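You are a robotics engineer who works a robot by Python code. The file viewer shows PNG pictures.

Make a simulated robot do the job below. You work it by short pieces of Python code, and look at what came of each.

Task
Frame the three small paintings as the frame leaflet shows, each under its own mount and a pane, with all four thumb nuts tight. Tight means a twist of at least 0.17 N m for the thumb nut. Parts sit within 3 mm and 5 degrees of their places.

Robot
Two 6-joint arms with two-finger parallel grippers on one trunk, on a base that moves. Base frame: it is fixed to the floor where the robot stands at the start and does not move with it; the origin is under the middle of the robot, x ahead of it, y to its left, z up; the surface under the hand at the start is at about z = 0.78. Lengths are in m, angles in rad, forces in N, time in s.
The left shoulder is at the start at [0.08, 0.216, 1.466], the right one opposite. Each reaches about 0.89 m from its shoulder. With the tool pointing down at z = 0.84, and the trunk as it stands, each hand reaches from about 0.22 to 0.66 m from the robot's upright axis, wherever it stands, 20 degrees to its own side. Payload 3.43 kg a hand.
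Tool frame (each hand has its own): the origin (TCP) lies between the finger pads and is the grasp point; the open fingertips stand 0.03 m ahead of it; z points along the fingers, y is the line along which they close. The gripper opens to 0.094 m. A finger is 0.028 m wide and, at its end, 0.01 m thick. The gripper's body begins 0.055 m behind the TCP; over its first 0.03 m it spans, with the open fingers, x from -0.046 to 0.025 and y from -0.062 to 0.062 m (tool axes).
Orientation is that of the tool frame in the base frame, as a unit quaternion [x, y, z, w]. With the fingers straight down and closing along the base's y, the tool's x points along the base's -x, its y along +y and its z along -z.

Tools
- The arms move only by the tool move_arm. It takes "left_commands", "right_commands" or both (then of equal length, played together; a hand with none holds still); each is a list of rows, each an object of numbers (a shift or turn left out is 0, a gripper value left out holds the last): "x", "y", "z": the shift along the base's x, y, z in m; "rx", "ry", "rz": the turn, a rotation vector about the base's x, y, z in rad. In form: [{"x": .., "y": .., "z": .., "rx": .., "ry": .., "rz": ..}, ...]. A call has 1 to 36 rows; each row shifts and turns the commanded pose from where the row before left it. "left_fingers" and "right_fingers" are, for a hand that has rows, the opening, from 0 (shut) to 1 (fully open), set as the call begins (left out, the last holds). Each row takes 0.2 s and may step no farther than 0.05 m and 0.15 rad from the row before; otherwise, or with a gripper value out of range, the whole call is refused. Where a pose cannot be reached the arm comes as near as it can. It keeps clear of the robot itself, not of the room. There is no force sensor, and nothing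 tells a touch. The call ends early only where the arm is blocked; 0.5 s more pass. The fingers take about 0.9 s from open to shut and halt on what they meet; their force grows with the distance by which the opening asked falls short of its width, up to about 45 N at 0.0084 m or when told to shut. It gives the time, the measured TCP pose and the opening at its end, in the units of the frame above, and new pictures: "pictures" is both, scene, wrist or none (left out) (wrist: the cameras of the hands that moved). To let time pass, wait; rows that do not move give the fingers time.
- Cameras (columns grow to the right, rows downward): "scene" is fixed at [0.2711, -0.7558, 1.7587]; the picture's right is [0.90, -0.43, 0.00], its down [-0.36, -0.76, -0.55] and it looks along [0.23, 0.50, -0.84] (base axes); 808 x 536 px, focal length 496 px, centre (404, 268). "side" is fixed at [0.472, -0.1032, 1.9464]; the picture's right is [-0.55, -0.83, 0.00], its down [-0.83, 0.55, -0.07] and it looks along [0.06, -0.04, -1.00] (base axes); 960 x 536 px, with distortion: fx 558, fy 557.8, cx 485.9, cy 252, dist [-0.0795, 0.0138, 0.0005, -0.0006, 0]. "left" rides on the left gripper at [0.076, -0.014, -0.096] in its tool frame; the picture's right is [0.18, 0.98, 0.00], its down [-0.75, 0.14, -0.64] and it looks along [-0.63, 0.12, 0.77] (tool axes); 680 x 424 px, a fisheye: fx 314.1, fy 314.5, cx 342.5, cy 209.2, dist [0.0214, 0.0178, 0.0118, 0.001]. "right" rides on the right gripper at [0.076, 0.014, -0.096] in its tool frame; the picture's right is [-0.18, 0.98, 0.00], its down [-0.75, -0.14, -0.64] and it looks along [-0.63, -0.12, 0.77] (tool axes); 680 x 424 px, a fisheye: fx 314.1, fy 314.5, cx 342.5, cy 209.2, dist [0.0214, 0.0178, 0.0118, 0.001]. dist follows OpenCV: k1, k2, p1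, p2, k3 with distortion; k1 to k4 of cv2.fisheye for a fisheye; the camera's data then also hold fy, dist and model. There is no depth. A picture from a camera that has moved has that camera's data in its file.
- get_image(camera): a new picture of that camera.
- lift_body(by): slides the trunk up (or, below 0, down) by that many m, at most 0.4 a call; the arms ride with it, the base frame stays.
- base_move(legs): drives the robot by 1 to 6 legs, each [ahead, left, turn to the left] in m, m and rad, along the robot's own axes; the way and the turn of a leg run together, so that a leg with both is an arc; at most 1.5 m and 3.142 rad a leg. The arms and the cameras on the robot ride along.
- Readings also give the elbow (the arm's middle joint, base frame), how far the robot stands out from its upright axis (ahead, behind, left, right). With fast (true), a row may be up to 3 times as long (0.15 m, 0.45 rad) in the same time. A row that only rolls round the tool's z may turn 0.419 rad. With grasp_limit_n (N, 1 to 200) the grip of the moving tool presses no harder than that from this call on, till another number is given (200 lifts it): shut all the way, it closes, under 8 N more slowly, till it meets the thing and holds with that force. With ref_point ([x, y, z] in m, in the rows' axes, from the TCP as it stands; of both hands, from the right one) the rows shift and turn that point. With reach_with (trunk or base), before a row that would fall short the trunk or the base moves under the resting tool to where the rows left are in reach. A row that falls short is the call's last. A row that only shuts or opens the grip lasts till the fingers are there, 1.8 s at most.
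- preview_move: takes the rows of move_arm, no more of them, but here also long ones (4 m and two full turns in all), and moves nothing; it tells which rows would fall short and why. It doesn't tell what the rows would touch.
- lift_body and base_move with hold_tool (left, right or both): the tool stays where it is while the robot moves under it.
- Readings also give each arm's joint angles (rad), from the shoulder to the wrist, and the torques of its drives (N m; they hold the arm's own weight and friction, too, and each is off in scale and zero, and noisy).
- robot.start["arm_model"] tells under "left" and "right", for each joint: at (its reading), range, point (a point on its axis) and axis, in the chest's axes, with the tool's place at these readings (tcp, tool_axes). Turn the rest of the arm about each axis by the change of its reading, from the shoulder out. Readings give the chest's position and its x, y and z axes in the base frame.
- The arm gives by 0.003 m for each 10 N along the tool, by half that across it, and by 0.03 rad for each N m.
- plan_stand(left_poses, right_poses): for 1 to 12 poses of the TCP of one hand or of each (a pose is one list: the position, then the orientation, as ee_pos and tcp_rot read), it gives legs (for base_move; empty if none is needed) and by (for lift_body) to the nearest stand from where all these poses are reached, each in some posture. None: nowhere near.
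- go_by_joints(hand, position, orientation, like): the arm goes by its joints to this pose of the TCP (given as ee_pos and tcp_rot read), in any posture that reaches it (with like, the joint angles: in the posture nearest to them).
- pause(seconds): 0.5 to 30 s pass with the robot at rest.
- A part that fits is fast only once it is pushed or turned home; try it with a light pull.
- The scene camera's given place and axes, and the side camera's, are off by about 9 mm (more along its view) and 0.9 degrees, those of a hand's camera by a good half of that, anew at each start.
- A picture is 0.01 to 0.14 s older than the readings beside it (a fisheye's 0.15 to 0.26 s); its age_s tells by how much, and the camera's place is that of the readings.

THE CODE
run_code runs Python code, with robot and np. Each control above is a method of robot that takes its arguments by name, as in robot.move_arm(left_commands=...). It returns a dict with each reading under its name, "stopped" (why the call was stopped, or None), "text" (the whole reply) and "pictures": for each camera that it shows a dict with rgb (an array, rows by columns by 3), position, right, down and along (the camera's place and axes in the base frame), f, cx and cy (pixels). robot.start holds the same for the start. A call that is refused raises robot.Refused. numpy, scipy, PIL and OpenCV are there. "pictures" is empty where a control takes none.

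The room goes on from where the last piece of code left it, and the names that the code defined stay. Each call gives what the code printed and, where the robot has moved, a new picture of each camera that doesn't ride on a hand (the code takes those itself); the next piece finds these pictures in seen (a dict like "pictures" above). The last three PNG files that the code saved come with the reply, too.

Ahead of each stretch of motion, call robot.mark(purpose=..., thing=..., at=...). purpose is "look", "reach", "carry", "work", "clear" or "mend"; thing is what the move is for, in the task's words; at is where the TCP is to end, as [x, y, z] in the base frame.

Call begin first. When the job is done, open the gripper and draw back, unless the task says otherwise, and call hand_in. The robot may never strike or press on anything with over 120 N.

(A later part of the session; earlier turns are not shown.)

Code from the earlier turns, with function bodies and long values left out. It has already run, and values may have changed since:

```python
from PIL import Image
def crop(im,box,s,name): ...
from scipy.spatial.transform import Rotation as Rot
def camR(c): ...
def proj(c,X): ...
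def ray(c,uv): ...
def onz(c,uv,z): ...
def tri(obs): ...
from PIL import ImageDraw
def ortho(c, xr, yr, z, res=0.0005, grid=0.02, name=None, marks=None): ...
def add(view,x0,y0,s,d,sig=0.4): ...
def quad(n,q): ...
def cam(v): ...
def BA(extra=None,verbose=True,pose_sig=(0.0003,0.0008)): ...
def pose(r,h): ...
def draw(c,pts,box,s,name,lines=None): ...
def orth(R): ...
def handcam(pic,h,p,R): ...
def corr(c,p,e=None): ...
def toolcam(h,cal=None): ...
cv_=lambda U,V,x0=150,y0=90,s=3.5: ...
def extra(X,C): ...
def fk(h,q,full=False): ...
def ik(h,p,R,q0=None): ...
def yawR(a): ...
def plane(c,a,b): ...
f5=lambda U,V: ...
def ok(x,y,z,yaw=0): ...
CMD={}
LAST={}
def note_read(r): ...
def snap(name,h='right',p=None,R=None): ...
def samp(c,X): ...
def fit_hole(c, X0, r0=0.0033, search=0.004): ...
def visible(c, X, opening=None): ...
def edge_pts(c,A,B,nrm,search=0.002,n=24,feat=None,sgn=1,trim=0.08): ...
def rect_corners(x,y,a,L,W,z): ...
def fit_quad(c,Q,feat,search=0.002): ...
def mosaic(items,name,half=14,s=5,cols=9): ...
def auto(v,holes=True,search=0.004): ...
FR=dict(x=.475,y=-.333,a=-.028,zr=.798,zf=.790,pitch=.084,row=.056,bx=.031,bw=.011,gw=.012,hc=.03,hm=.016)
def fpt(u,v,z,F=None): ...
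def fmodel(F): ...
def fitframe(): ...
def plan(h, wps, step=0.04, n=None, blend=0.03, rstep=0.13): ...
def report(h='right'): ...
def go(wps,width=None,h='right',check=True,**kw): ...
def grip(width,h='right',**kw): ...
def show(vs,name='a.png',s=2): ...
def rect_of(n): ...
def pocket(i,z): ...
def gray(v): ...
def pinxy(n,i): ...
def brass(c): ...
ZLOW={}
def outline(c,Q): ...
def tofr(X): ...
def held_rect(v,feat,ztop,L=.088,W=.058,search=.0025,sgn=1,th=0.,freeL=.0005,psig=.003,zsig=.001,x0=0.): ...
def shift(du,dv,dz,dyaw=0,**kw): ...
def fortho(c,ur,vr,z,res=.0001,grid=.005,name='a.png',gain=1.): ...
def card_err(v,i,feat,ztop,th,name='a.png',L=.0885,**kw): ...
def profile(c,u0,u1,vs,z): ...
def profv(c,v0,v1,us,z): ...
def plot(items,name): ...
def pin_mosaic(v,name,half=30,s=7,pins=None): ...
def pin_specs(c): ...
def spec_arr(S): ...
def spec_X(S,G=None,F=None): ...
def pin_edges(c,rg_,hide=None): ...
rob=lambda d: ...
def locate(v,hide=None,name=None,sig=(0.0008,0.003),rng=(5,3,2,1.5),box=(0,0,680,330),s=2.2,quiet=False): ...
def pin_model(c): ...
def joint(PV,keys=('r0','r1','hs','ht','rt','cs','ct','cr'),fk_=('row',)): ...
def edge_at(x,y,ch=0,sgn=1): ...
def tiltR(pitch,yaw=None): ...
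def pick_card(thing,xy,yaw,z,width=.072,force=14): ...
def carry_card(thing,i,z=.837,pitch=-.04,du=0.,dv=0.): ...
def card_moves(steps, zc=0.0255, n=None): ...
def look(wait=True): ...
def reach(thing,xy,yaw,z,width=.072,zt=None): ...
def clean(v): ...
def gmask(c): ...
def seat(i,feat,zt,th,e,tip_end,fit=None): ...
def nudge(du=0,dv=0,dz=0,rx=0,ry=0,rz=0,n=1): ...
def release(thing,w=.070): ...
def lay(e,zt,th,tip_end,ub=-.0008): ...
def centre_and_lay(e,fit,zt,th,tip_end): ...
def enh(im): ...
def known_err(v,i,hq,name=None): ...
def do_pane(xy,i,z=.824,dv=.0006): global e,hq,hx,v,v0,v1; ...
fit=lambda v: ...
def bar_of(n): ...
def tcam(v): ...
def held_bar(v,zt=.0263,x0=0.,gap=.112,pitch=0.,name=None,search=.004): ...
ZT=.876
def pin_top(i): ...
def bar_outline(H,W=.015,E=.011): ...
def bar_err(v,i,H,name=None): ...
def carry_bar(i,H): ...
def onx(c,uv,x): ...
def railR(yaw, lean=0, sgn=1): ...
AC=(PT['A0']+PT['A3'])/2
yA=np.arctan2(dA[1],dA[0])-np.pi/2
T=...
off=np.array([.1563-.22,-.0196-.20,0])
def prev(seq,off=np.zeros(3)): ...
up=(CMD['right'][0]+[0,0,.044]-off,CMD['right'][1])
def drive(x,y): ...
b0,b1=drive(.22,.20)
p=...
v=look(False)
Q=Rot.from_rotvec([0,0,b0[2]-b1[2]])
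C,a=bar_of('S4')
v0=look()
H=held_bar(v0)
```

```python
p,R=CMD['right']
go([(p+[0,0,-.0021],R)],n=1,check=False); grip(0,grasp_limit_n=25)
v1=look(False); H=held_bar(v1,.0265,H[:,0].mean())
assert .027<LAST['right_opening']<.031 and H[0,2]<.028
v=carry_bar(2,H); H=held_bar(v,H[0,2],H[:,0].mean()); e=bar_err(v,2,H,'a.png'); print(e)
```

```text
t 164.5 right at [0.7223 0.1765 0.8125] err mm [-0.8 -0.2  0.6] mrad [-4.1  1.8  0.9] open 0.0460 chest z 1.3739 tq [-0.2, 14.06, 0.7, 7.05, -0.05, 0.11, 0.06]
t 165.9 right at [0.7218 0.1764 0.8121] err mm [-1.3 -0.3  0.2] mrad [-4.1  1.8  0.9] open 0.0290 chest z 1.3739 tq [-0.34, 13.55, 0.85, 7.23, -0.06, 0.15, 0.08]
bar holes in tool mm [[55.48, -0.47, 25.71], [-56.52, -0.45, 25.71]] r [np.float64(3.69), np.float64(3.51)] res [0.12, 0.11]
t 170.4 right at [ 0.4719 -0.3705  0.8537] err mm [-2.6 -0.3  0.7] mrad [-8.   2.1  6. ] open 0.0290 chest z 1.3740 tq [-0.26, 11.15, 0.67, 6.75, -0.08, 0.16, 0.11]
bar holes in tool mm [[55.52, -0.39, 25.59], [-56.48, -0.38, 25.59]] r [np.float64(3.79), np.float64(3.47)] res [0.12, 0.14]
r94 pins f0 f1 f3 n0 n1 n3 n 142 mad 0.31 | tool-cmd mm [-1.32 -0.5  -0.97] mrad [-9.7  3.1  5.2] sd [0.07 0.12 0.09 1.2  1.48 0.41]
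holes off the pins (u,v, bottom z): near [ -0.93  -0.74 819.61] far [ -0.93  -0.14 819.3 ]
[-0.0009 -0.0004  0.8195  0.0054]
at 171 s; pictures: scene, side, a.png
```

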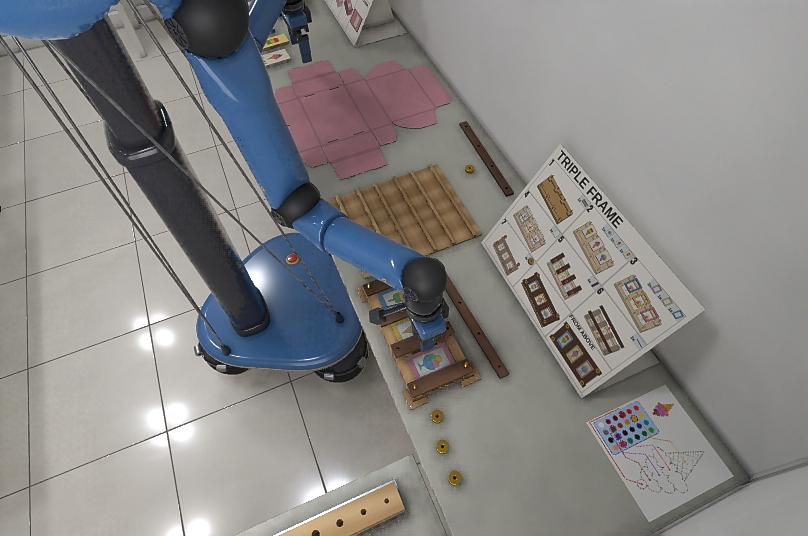

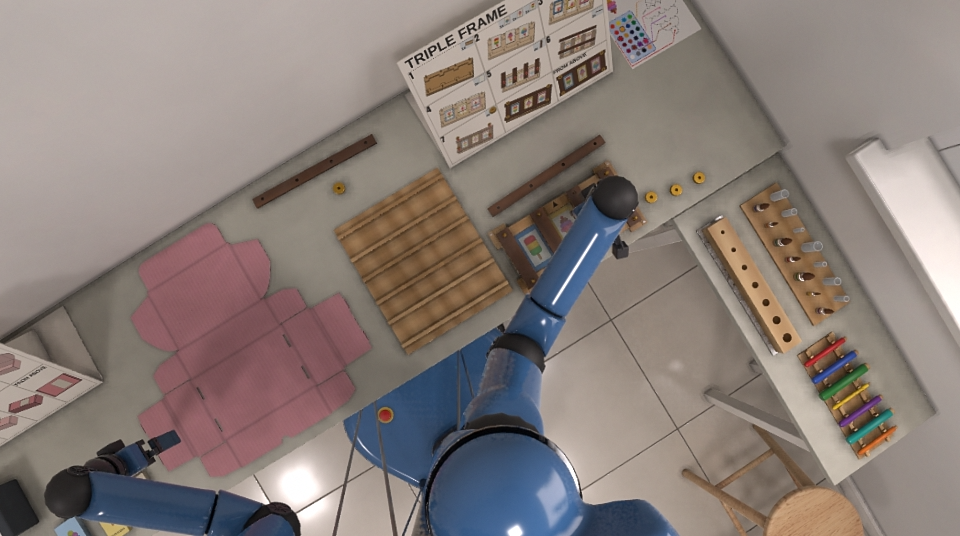

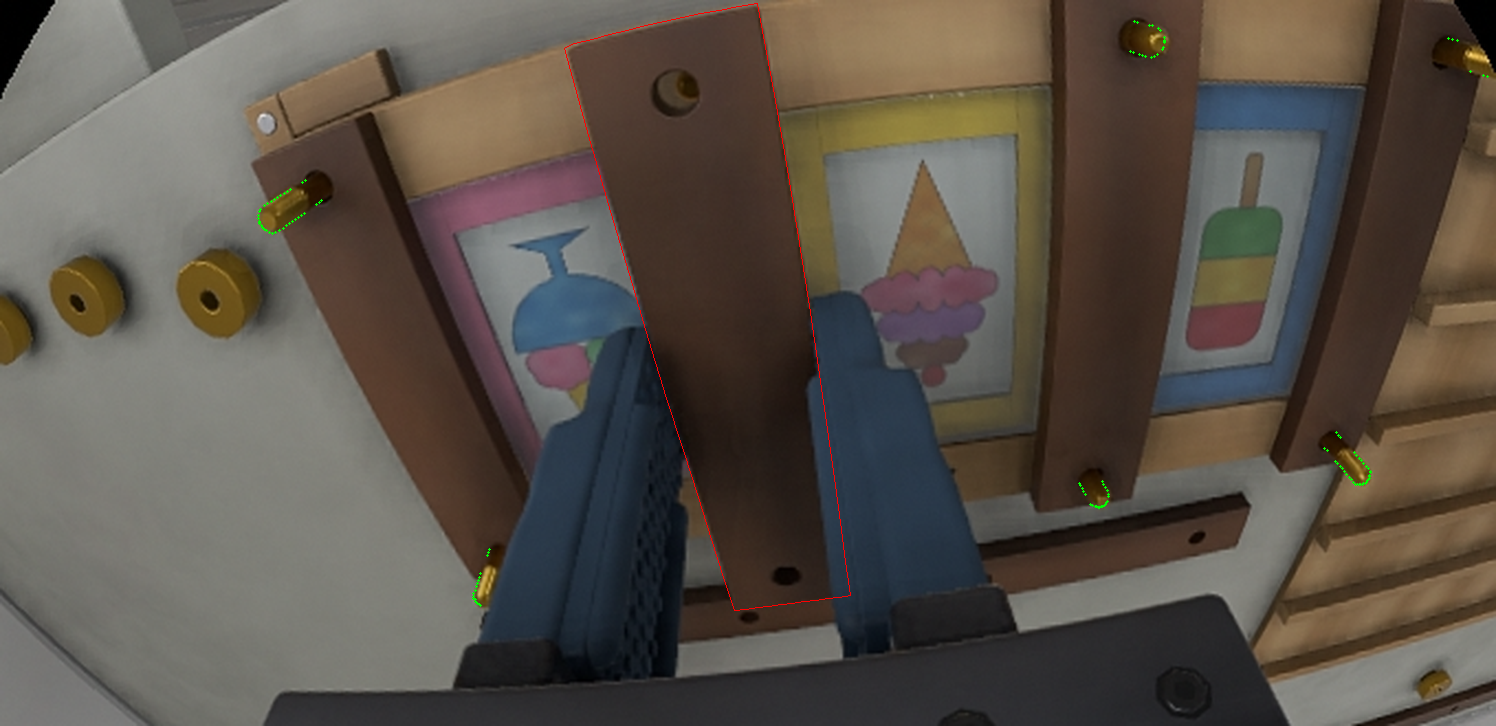

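```python
du,dv,dy=.0008,.0004,-.005
card_moves([(du,dv,-.0005,0,dy),(du,dv,-.003,0,dy),(du,dv,-.007,0,dy)],zc=.03)
v=look(); e=bar_err(v,2,H,'a.png'); print(e); H2=held_bar(v,H[0,2],H[:,0].mean())
```

```text
t 171.8 right at [ 0.4734 -0.3697  0.8482] err mm [-1.9  0.1  2.2] mrad [-8.   2.1  3. ] open 0.0290 chest z 1.3757 tq [0.94, 10.66, 0.8, 5.64, -0.32, 0.71, 0.03]
r95 pins f0 f1 f3 n0 n1 n3 n 142 mad 0.31 | tool-cmd mm [-0.73 -1.02  1.7 ] mrad [-5.1  2.8  2.7] sd [0.06 0.11 0.09 1.14 1.41 0.41]
holes off the pins (u,v, bottom z): near [  0.48  -0.27 815.27] far [  0.48  -0.51 814.98]
[ 0.0005 -0.0004  0.8151 -0.0022]
bar holes in tool mm [[55.47, -0.38, 25.64], [-56.53, -0.36, 25.64]] r [np.float64(3.77), np.float64(3.51)] res [0.17, 0.12]
at 172 s; pictures: scene, side, a.png
```

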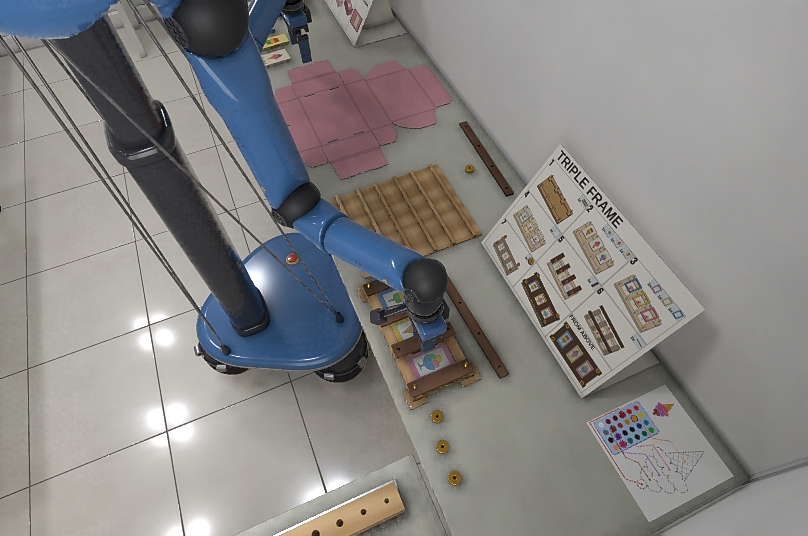

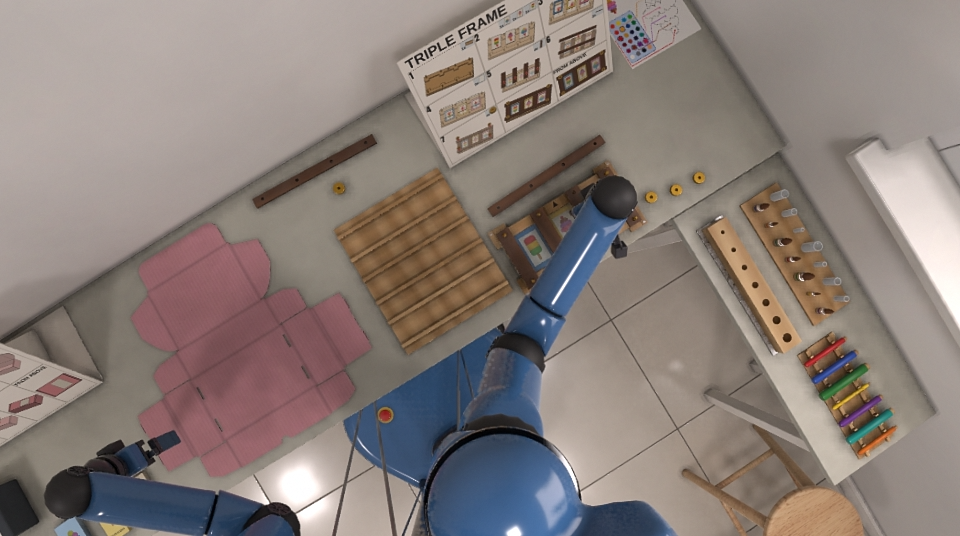

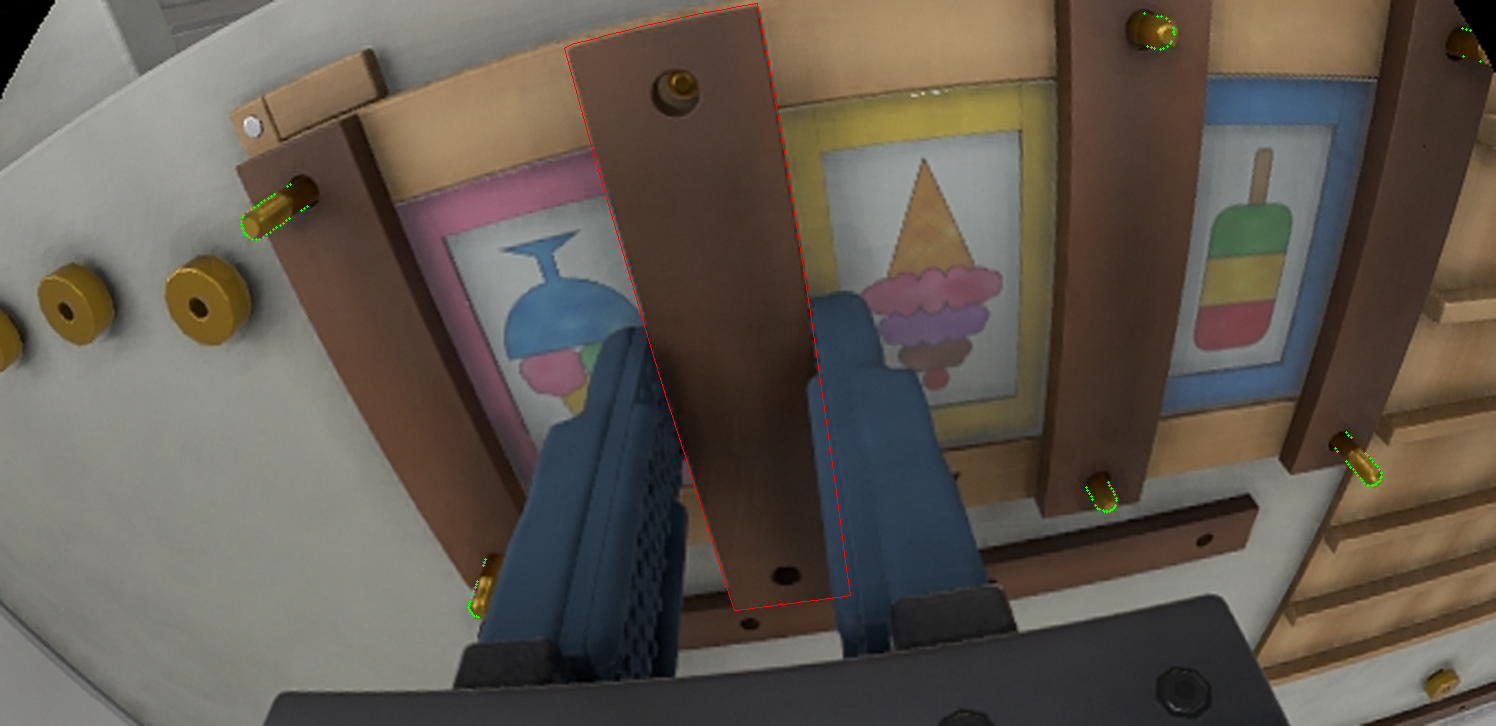

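```python
c=tcam(v)
a=np.linspace(0,6.283,25); circ=np.c_[np.cos(a),np.sin(a),0*a]
cw=cam(v); tp,tR=cw['tool']; tip=tR.inv().apply(np.array([fpt(-.056,-.042,pin_top(2)),fpt(.056,-.042,pin_top(2))])-tp); print(tip*1e3)
cc=dict(c); cc['rgb']=np.clip(c['rgb']*2.,0,255).astype(np.uint8)
draw(cc,[tip[0]],(285,20,330,65),16,'a.png',[H[0]+.00375*circ,H[0]+[0,0,.007]+.00375*circ,tip[0]+.0018*circ])
c8=tcam('r81'); c8=dict(c8); c8['rgb']=np.clip(c8['rgb']*2.,0,255).astype(np.uint8)
tp8,tR8=cam('r81')['tool']; tip8=tR8.inv().apply(fpt(-.056,.042,pin_top(1))-tp8); H8=np.array([.055,-.00047,.0256])
draw(c8,[tip8],(285,20,330,65),16,'b.png',[H8+.00375*circ,H8+[0,0,.007]+.00375*circ,tip8+.0018*circ])
```

```text
[[ 55.9979  -0.126   32.0568]
 [-56.0014   0.1295  31.7624]]
at 172 s; pictures: a.png, b.png
```

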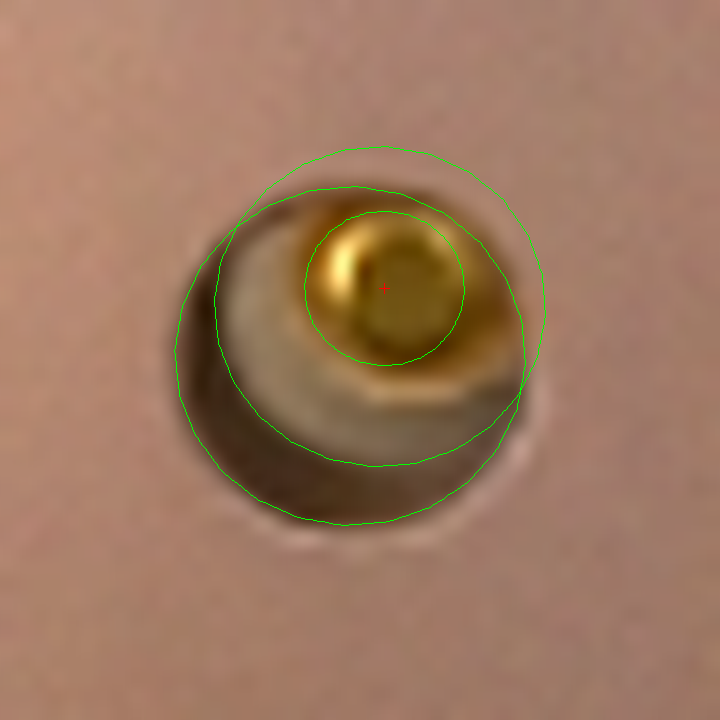

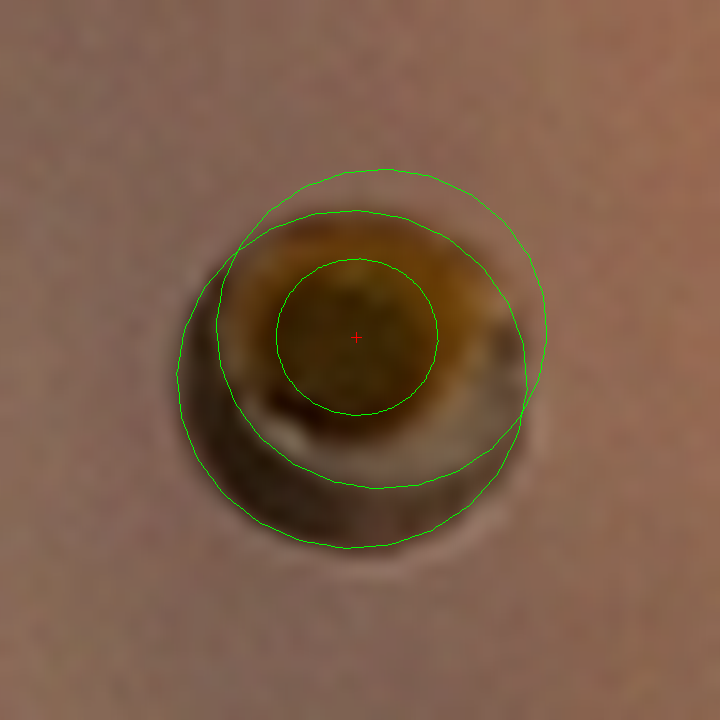

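```python
def pmos(v,name,half=22,s=10,gain=1.5):
    c=cam(v); A=spec_arr(pin_specs(c)); X=spec_X(A); tiles=[]
    for sgn in(-1,1):
        for i in range(4):
            m=(np.sign(A[:,0])==sgn)&(A[:,1]==i) if sgn>0 else (A[:,0]<=0)&(A[:,1]==i)
            if not m.any() or visible(c,X[m]).mean()<.3: continue
            uv=proj(c,X[m]); x0,y0=(uv.mean(0)-half).round().astype(int)
            J=Image.fromarray(c['rgb']).crop((x0,y0,x0+2*half,y0+2*half)).resize((2*half*s,2*half*s),Image.BICUBIC); J=J.point(lambda p:min(255,int(p*gain))); d=ImageDraw.Draw(J)
            for u in (uv-[x0,y0]+.5)*s-.5: d.ellipse([u[0]-1.5,u[1]-1.5,u[0]+1.5,u[1]+1.5],fill=(0,255,0))
            d.text((3,3),('f' if sgn>0 else 'n')+str(i),fill='red'); tiles.append(J)
    W=2*half*s; I=Image.new('RGB',(W*3,W*((len(tiles)+2)//3)))
    for i,J in enumerate(tiles): I.paste(J,(i%3*W,i//3*W))
    I.save(name)
pmos(v,'a.png')
# where the near and far pins of slot 2 were seen in earlier pictures
pmos('r89','b.png'); pmos('r91','c.png')
```

```text
at 172 s; pictures: a.png, b.png, c.png
```

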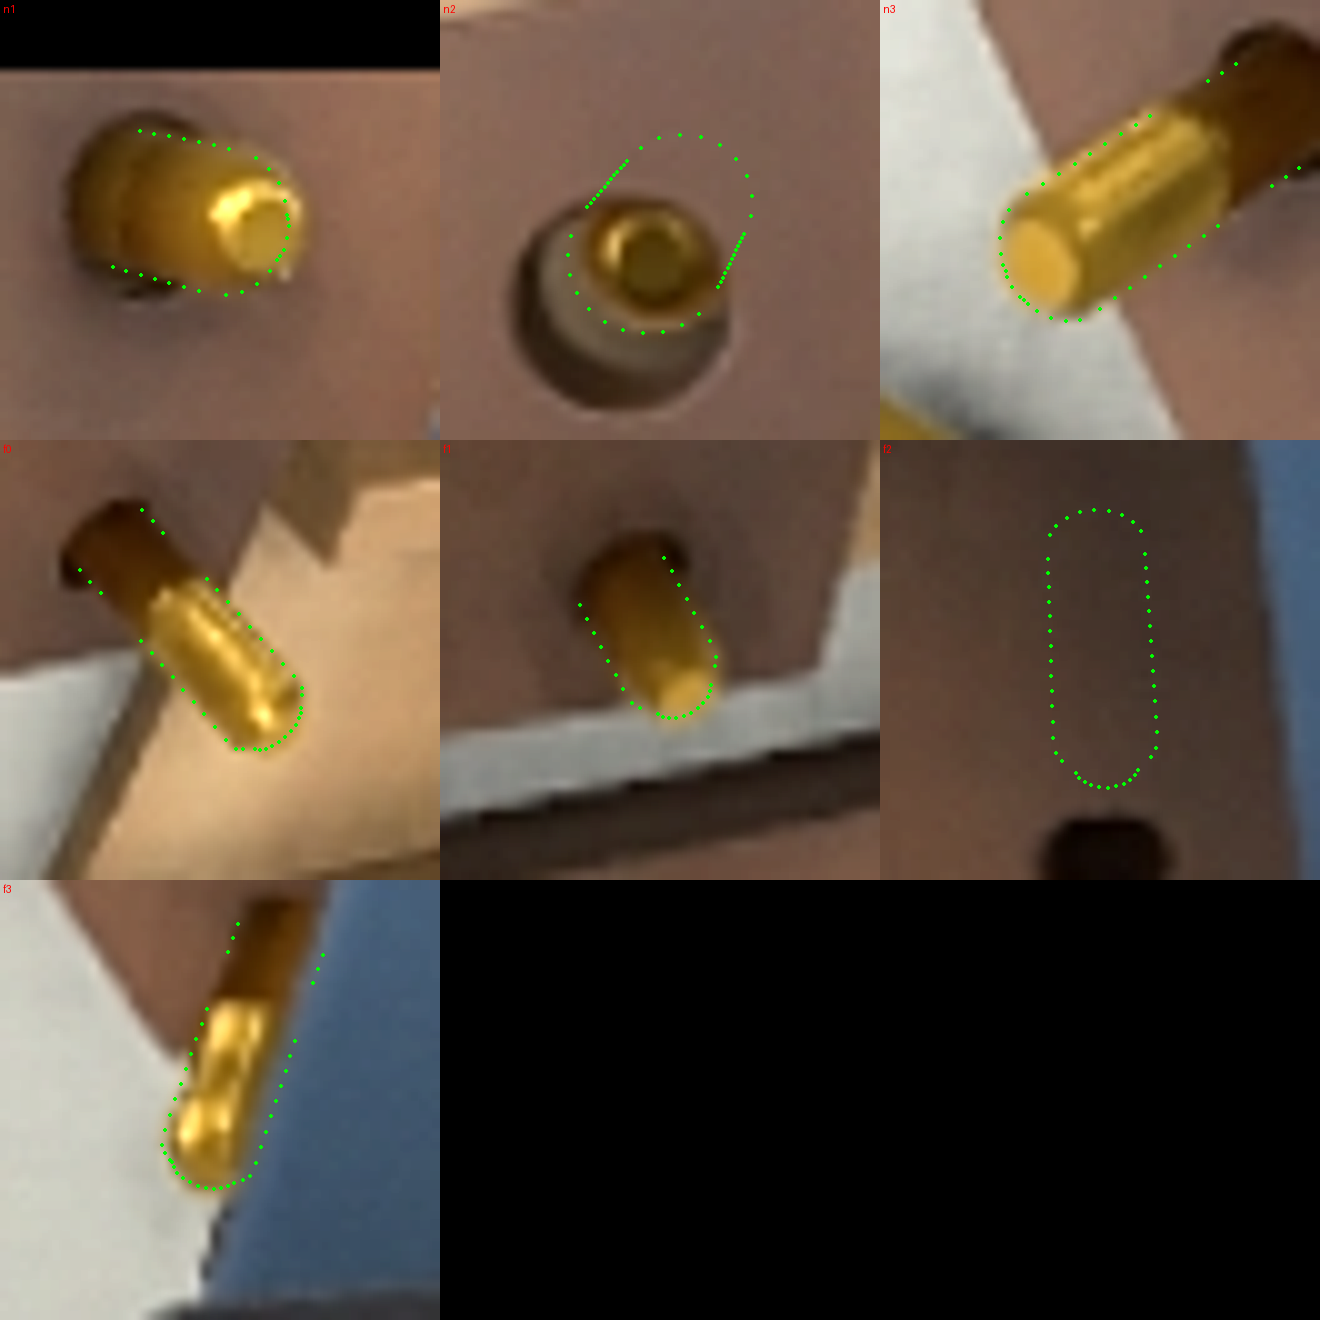

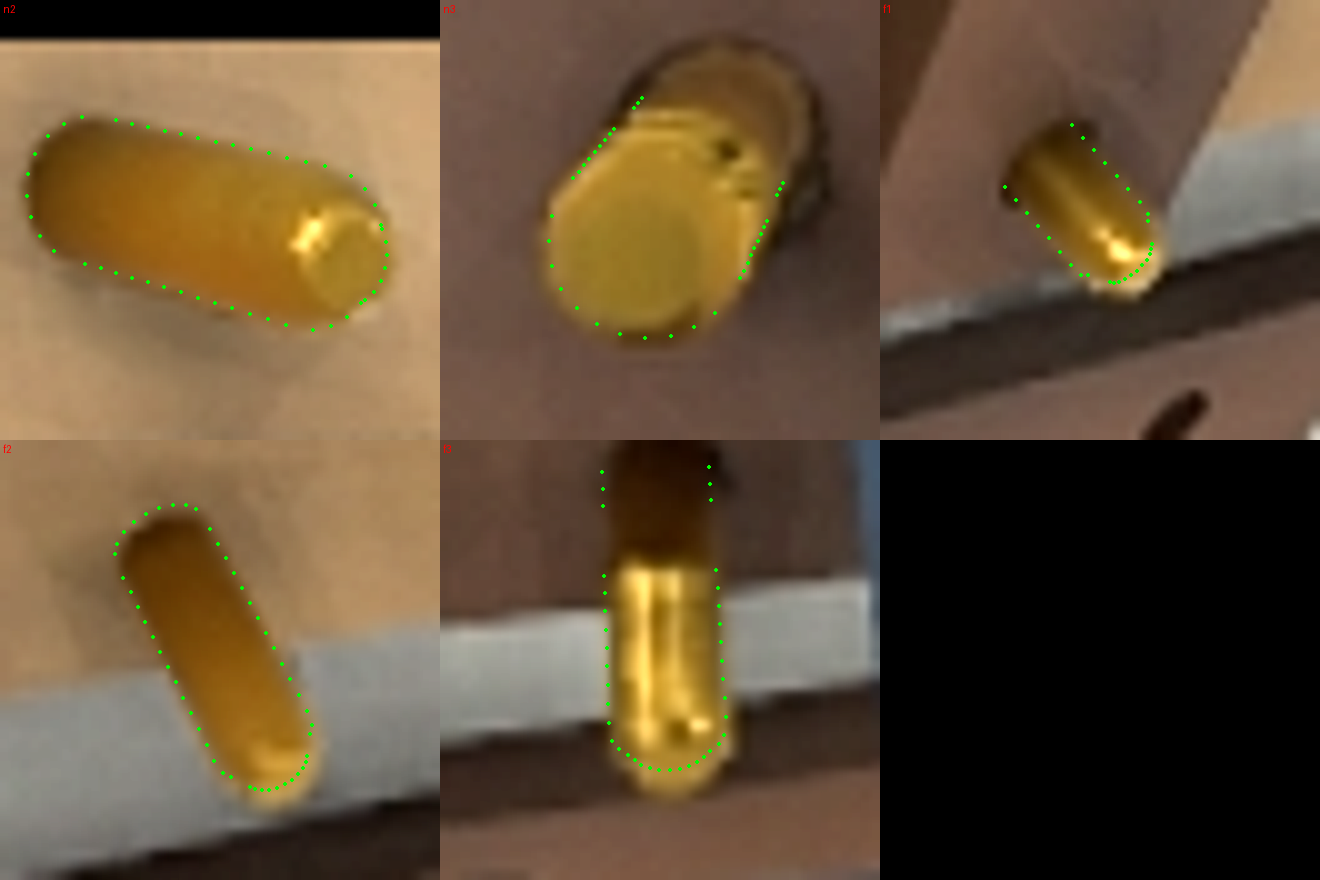

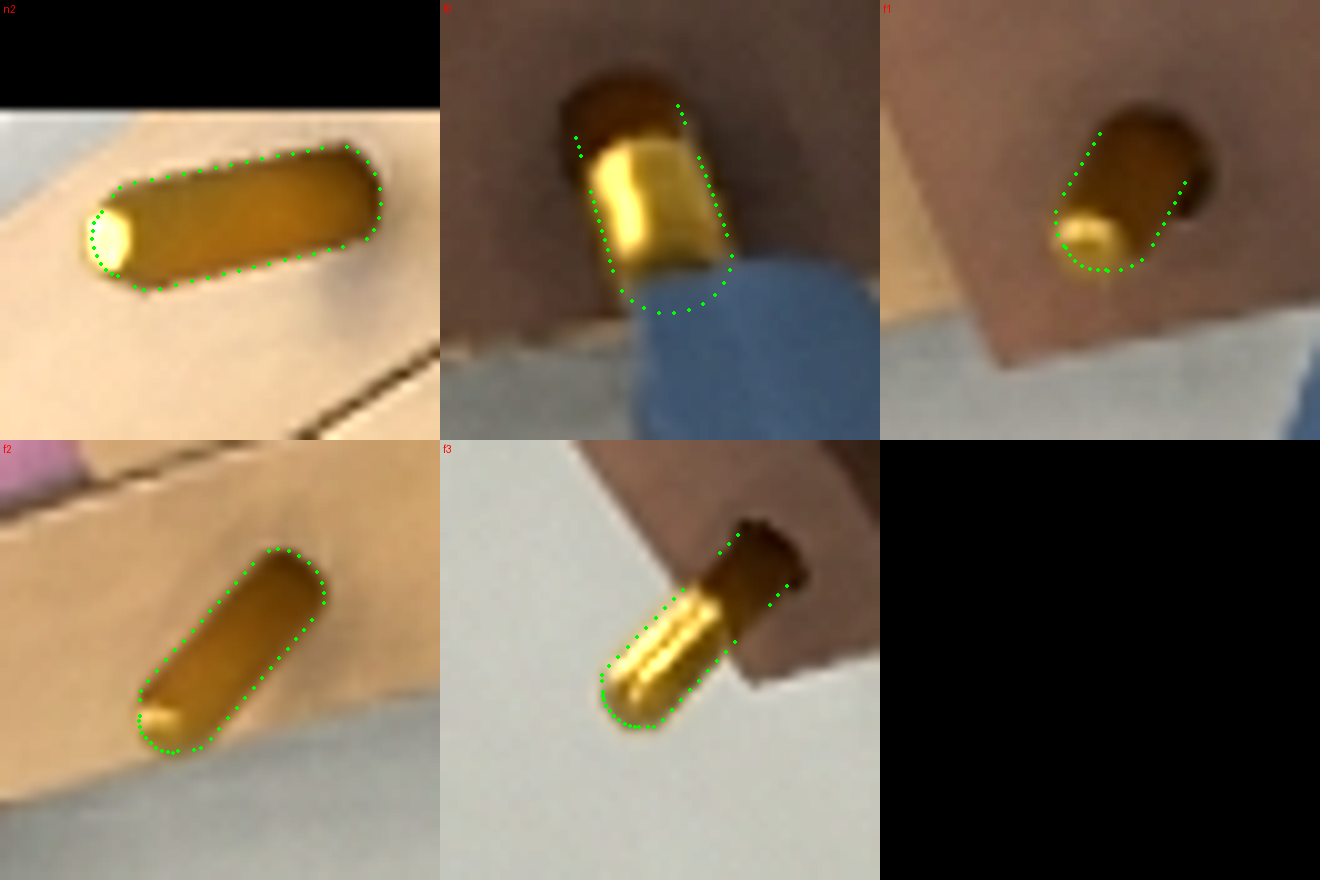

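```python
card_moves([(-.0001,.0008,0,0,0),(-.0001,.0008,-.002,0,0)],zc=.03)
v=look(); e=bar_err(v,2,H,'a.png'); print(e); report()
```

```text
t 173.2 right at [ 0.4721 -0.3701  0.8442] err mm [-3.1 -1.1  0.2] mrad [-10.    2.2   3. ] open 0.0290 chest z 1.3756 tq [-0.18, 11.27, 0.83, 6.99, -0.09, 0.14, 0.06]
r96 pins f0 f1 f3 n0 n1 n3 n 146 mad 0.33 | tool-cmd mm [-1.28 -1.56 -0.54] mrad [-6.3  3.7  2.8] sd [0.05 0.11 0.08 1.1  1.38 0.45]
holes off the pins (u,v, bottom z): near [ -0.19  -0.08 811.08] far [ -0.19  -0.31 810.69]
[-0.0002 -0.0002  0.8109 -0.0021]
t 173.7 right at [ 0.4723 -0.3704  0.8443] err mm [-2.9 -1.4  0.3] mrad [-10.    2.2   3. ] open 0.0290 chest z 1.3756 tq [-0.17, 10.83, 0.75, 7.29, -0.07, 0.06, 0.07]
at 174 s; pictures: scene, side, a.png
```

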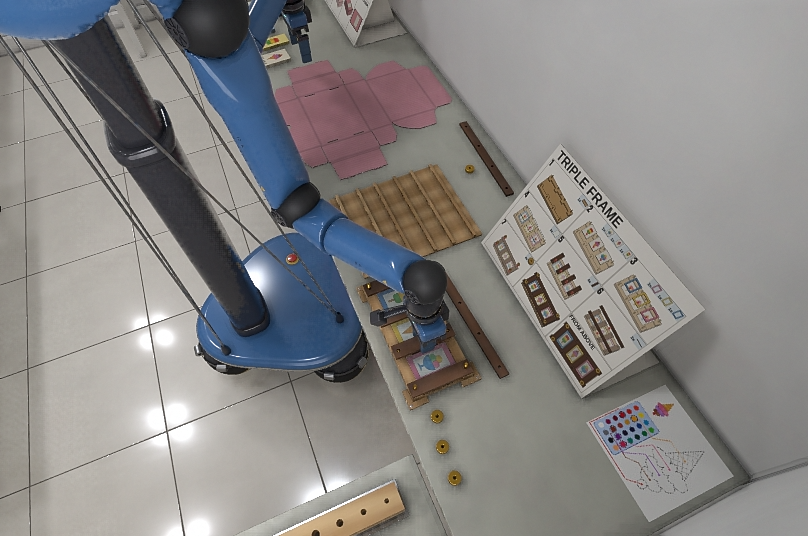

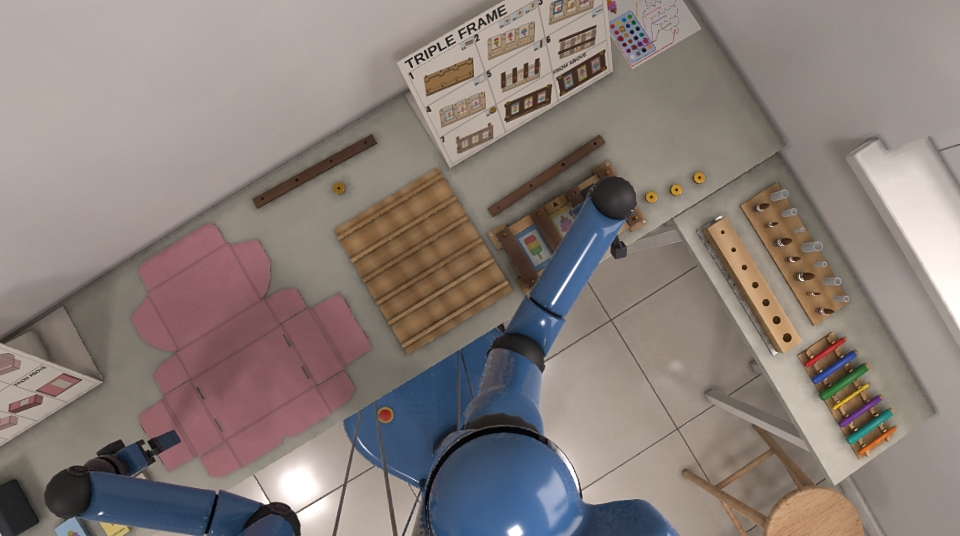

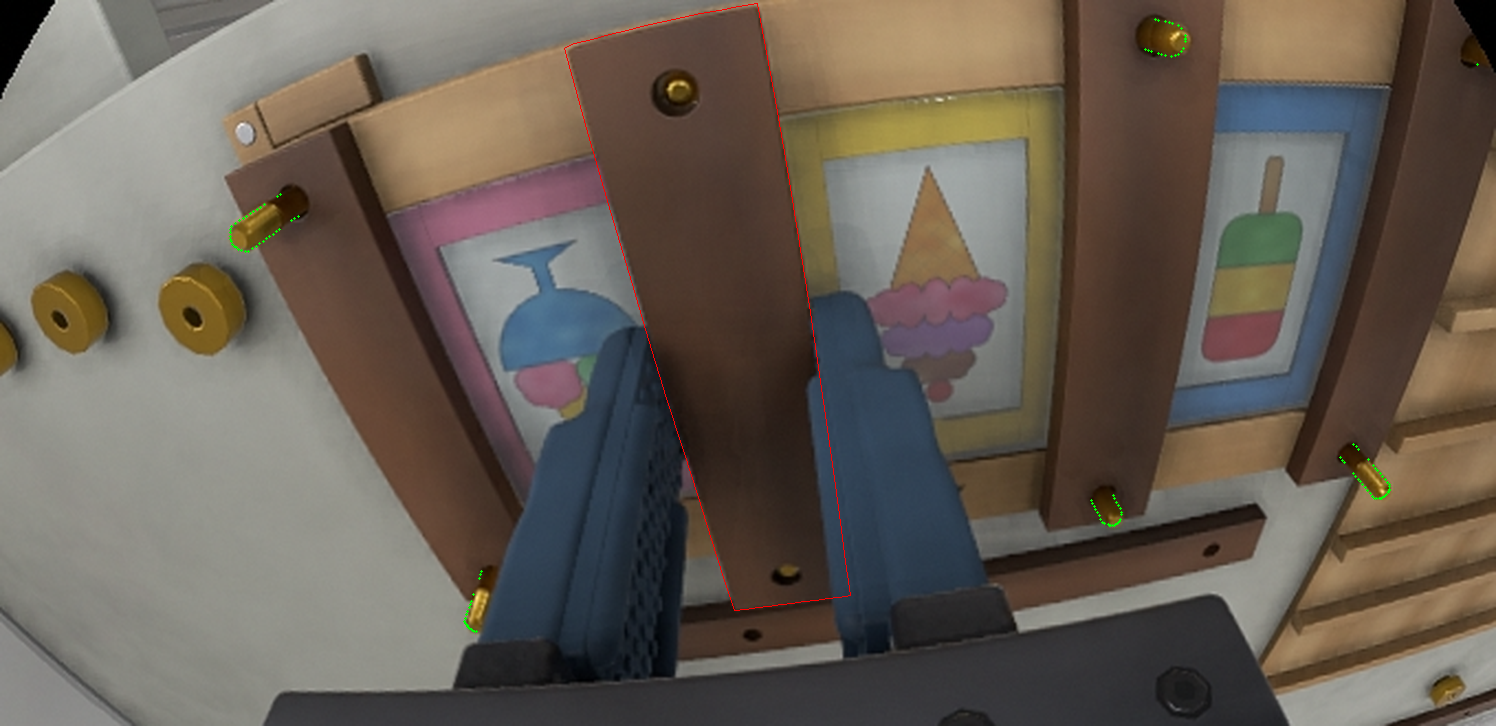

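```python
shift(.0001,.0003,FR['zr']-e[2]+.0002,0,n=3)
v=look(); e=bar_err(v,2,H,'a.png'); print(e); report()
```

```text
t 174.5 right at [ 0.4739 -0.3699  0.8312] err mm [-1.4 -1.2 -0.3] mrad [-8.   2.1  3. ] open 0.0290 chest z 1.3757 tq [-0.27, 9.99, 0.82, 6.64, -0.21, 0.07, 0.1]
r97 pins f0 f1 f3 n1 n3 n 134 mad 0.35 | tool-cmd mm [-0.86 -1.3   0.25] mrad [-5.8  0.3  2.5] sd [0.04 0.11 0.09 1.32 1.58 0.48]
holes off the pins (u,v, bottom z): near [  0.44   0.53 799.15] far [  0.44   0.27 799.14]
[ 0.0004  0.0004  0.7991 -0.0023]
t 175.0 right at [ 0.4739 -0.3699  0.8312] err mm [-1.4 -1.2 -0.3] mrad [-10.    2.2   3. ] open 0.0290 chest z 1.3756 tq [-0.27, 10.07, 0.69, 6.92, -0.05, 0.06, 0.07]
at 175 s; pictures: scene, side, a.png
```

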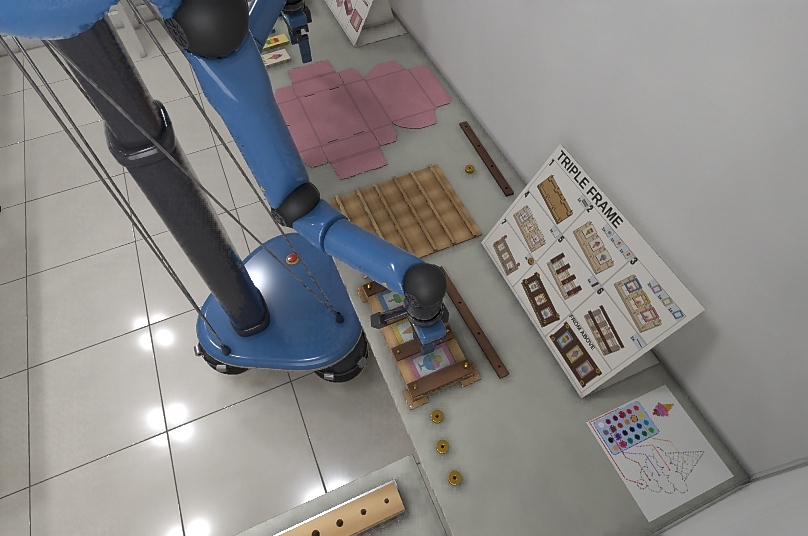

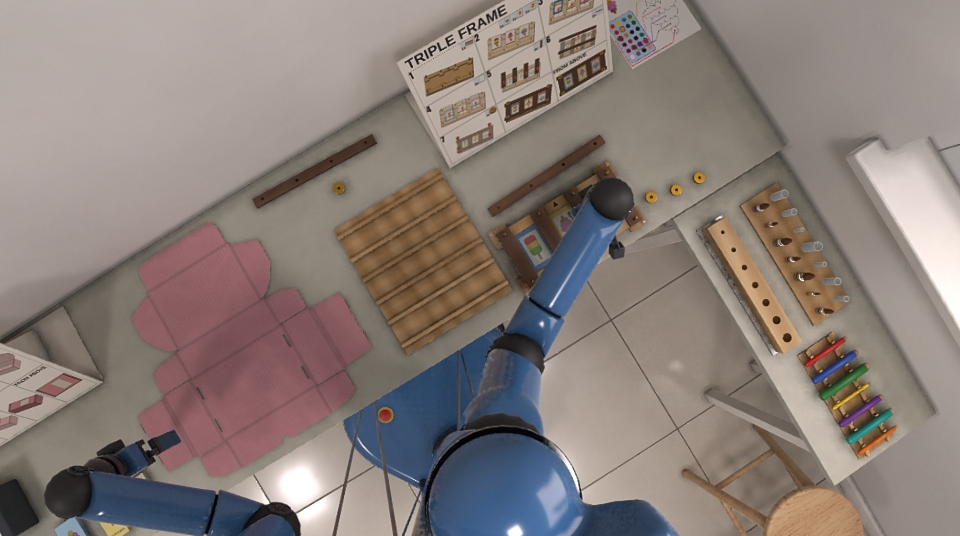

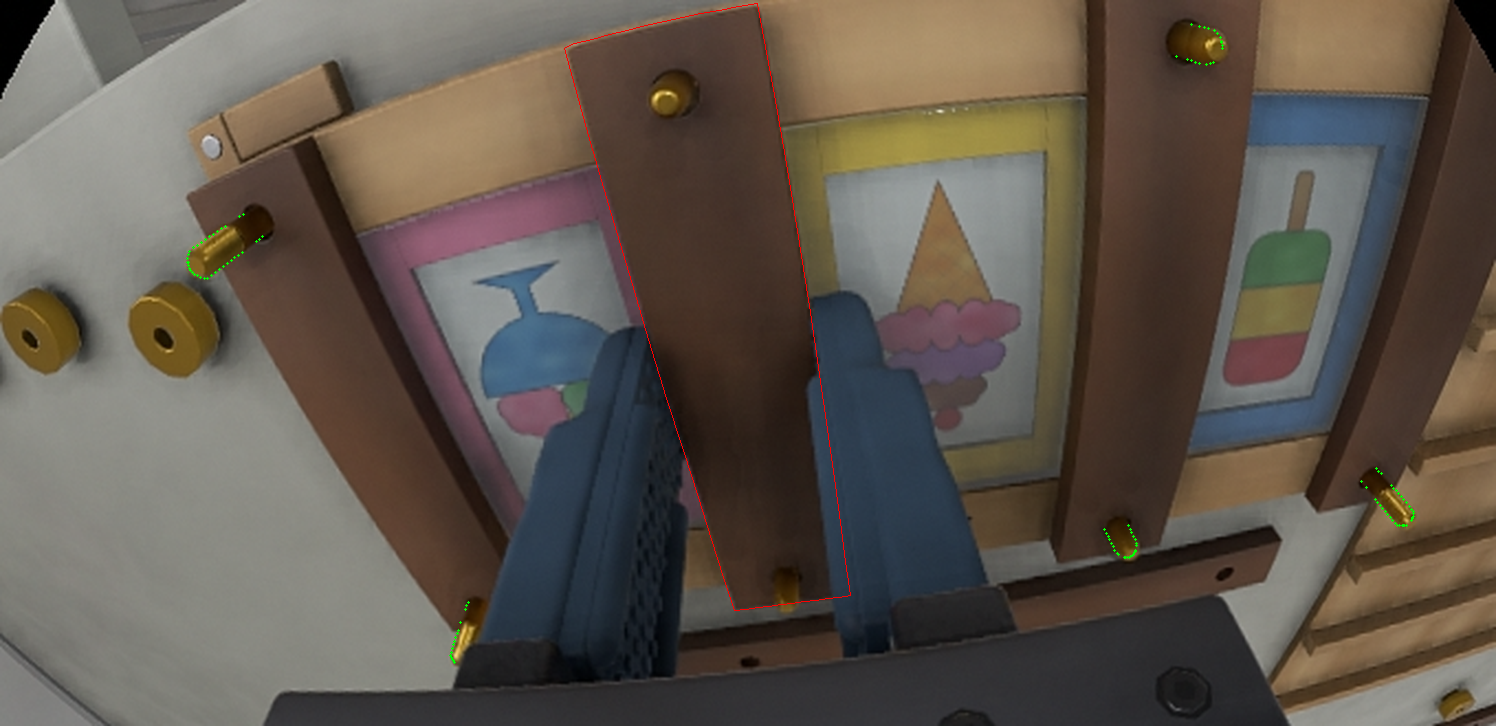

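```python
vr=release('a short bar',.044)
ZLOW[('n',2)]=FR['zr']+.007; ZLOW[('f',2)]=FR['zr']+.007
p=CMD['right'][0]; robot.mark(purpose='reach',thing='a long rail',at=[AC[0],AC[1],.8125])
go([([p[0],p[1],.872],None),([AC[0]+.001,AC[1]+.0005,.872],railR(yA)),([AC[0]+.001,AC[1]+.0005,.8135],None)],width=.044)
v0=look(); HA=held_bar(v0,gap=.084); show([vr,v0],'a.png')
```

```text
t 175.5 right at [ 0.474  -0.3699  0.8309] err mm [-1.3 -1.2 -0.6] mrad [-8.   2.1  3. ] open 0.0438 chest z 1.3756 tq [-0.09, 10.46, 0.92, 6.94, -0.1, 0.11, 0.07]
t 179.5 right at [ 0.5931 -0.3551  0.8135] err mm [-2.8 -1.5  0. ] mrad [-2.8 -2.8 -5. ] open 0.0438 chest z 1.3757 tq [-0.01, 12.72, 0.93, 6.98, -0.08, 0.01, 0.07]
bar holes in tool mm [[39.26, -0.51, 27.94], [-44.74, -0.34, 27.94]] r [np.float64(3.46), np.float64(3.33)] res [0.06, 0.17]
at 180 s; pictures: scene, side, a.png
```

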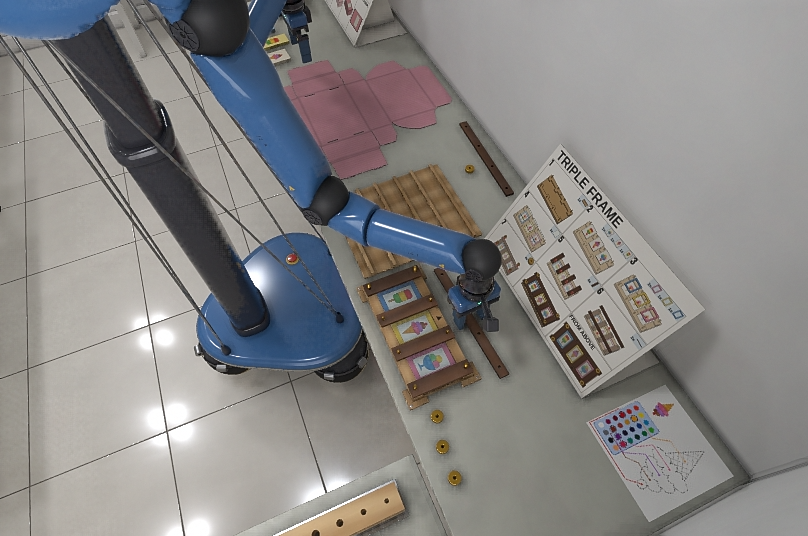

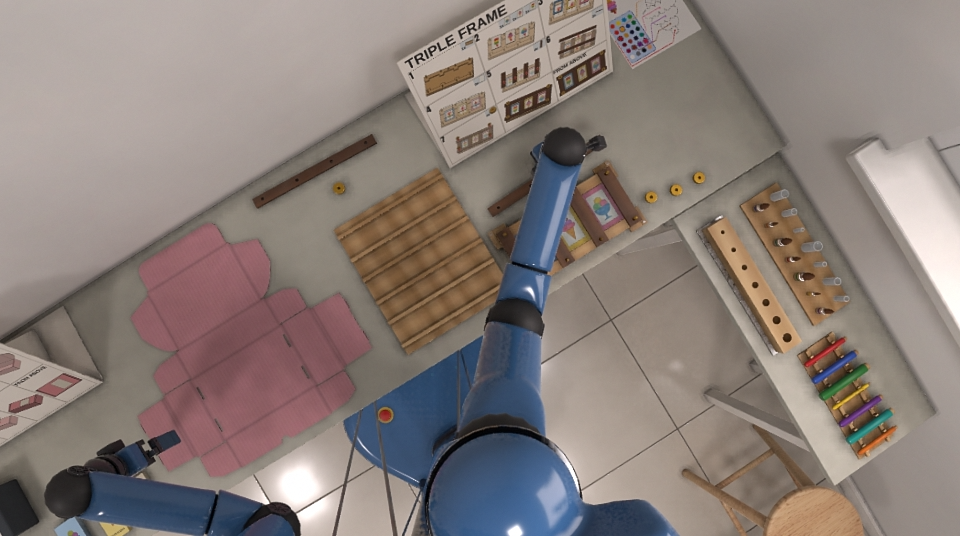

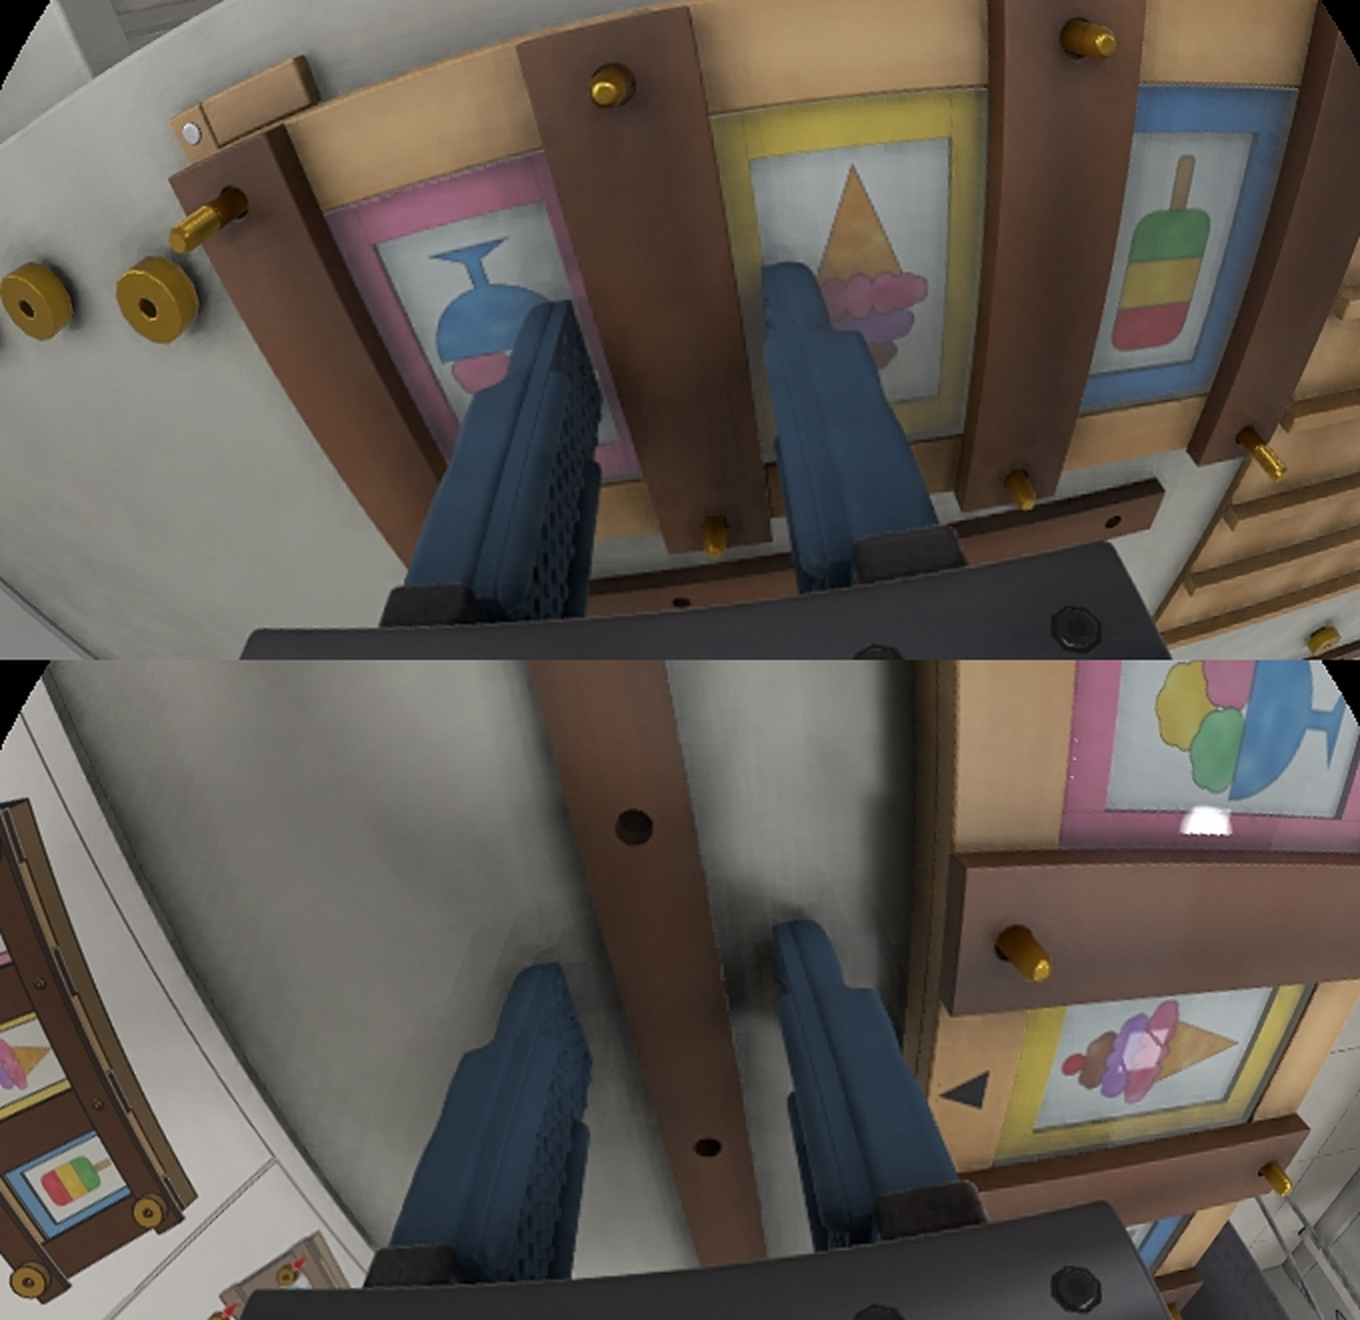

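```python
VA0=v0
p,R=CMD['right']
go([(p+[0,0,-.0013],R)],n=1,check=False); grip(0,grasp_limit_n=25)
v1=look(False); HA=held_bar(v1,.0265,HA[:,0].mean(),gap=.084,name='a.png')
```

```text
t 180.6 right at [ 0.5943 -0.3555  0.8117] err mm [-1.6 -1.9 -0.5] mrad [-2.8 -2.8 -5. ] open 0.0438 chest z 1.3756 tq [-0.49, 13.48, 0.61, 7.07, -0.09, 0.11, 0.1]
t 182.4 right at [ 0.5943 -0.3553  0.812 ] err mm [-1.6 -1.7 -0.2] mrad [-2.8 -2.8  0.7] open 0.0208 chest z 1.3757 tq [-0.37, 13.36, 0.84, 6.68, -0.11, 0.03, 0.1]
bar holes in tool mm [[39.1, -0.31, 25.58], [-44.9, -0.48, 25.58]] r [np.float64(3.48), np.float64(3.35)] res [0.05, 0.11]
at 182 s; pictures: scene, side, a.png
```

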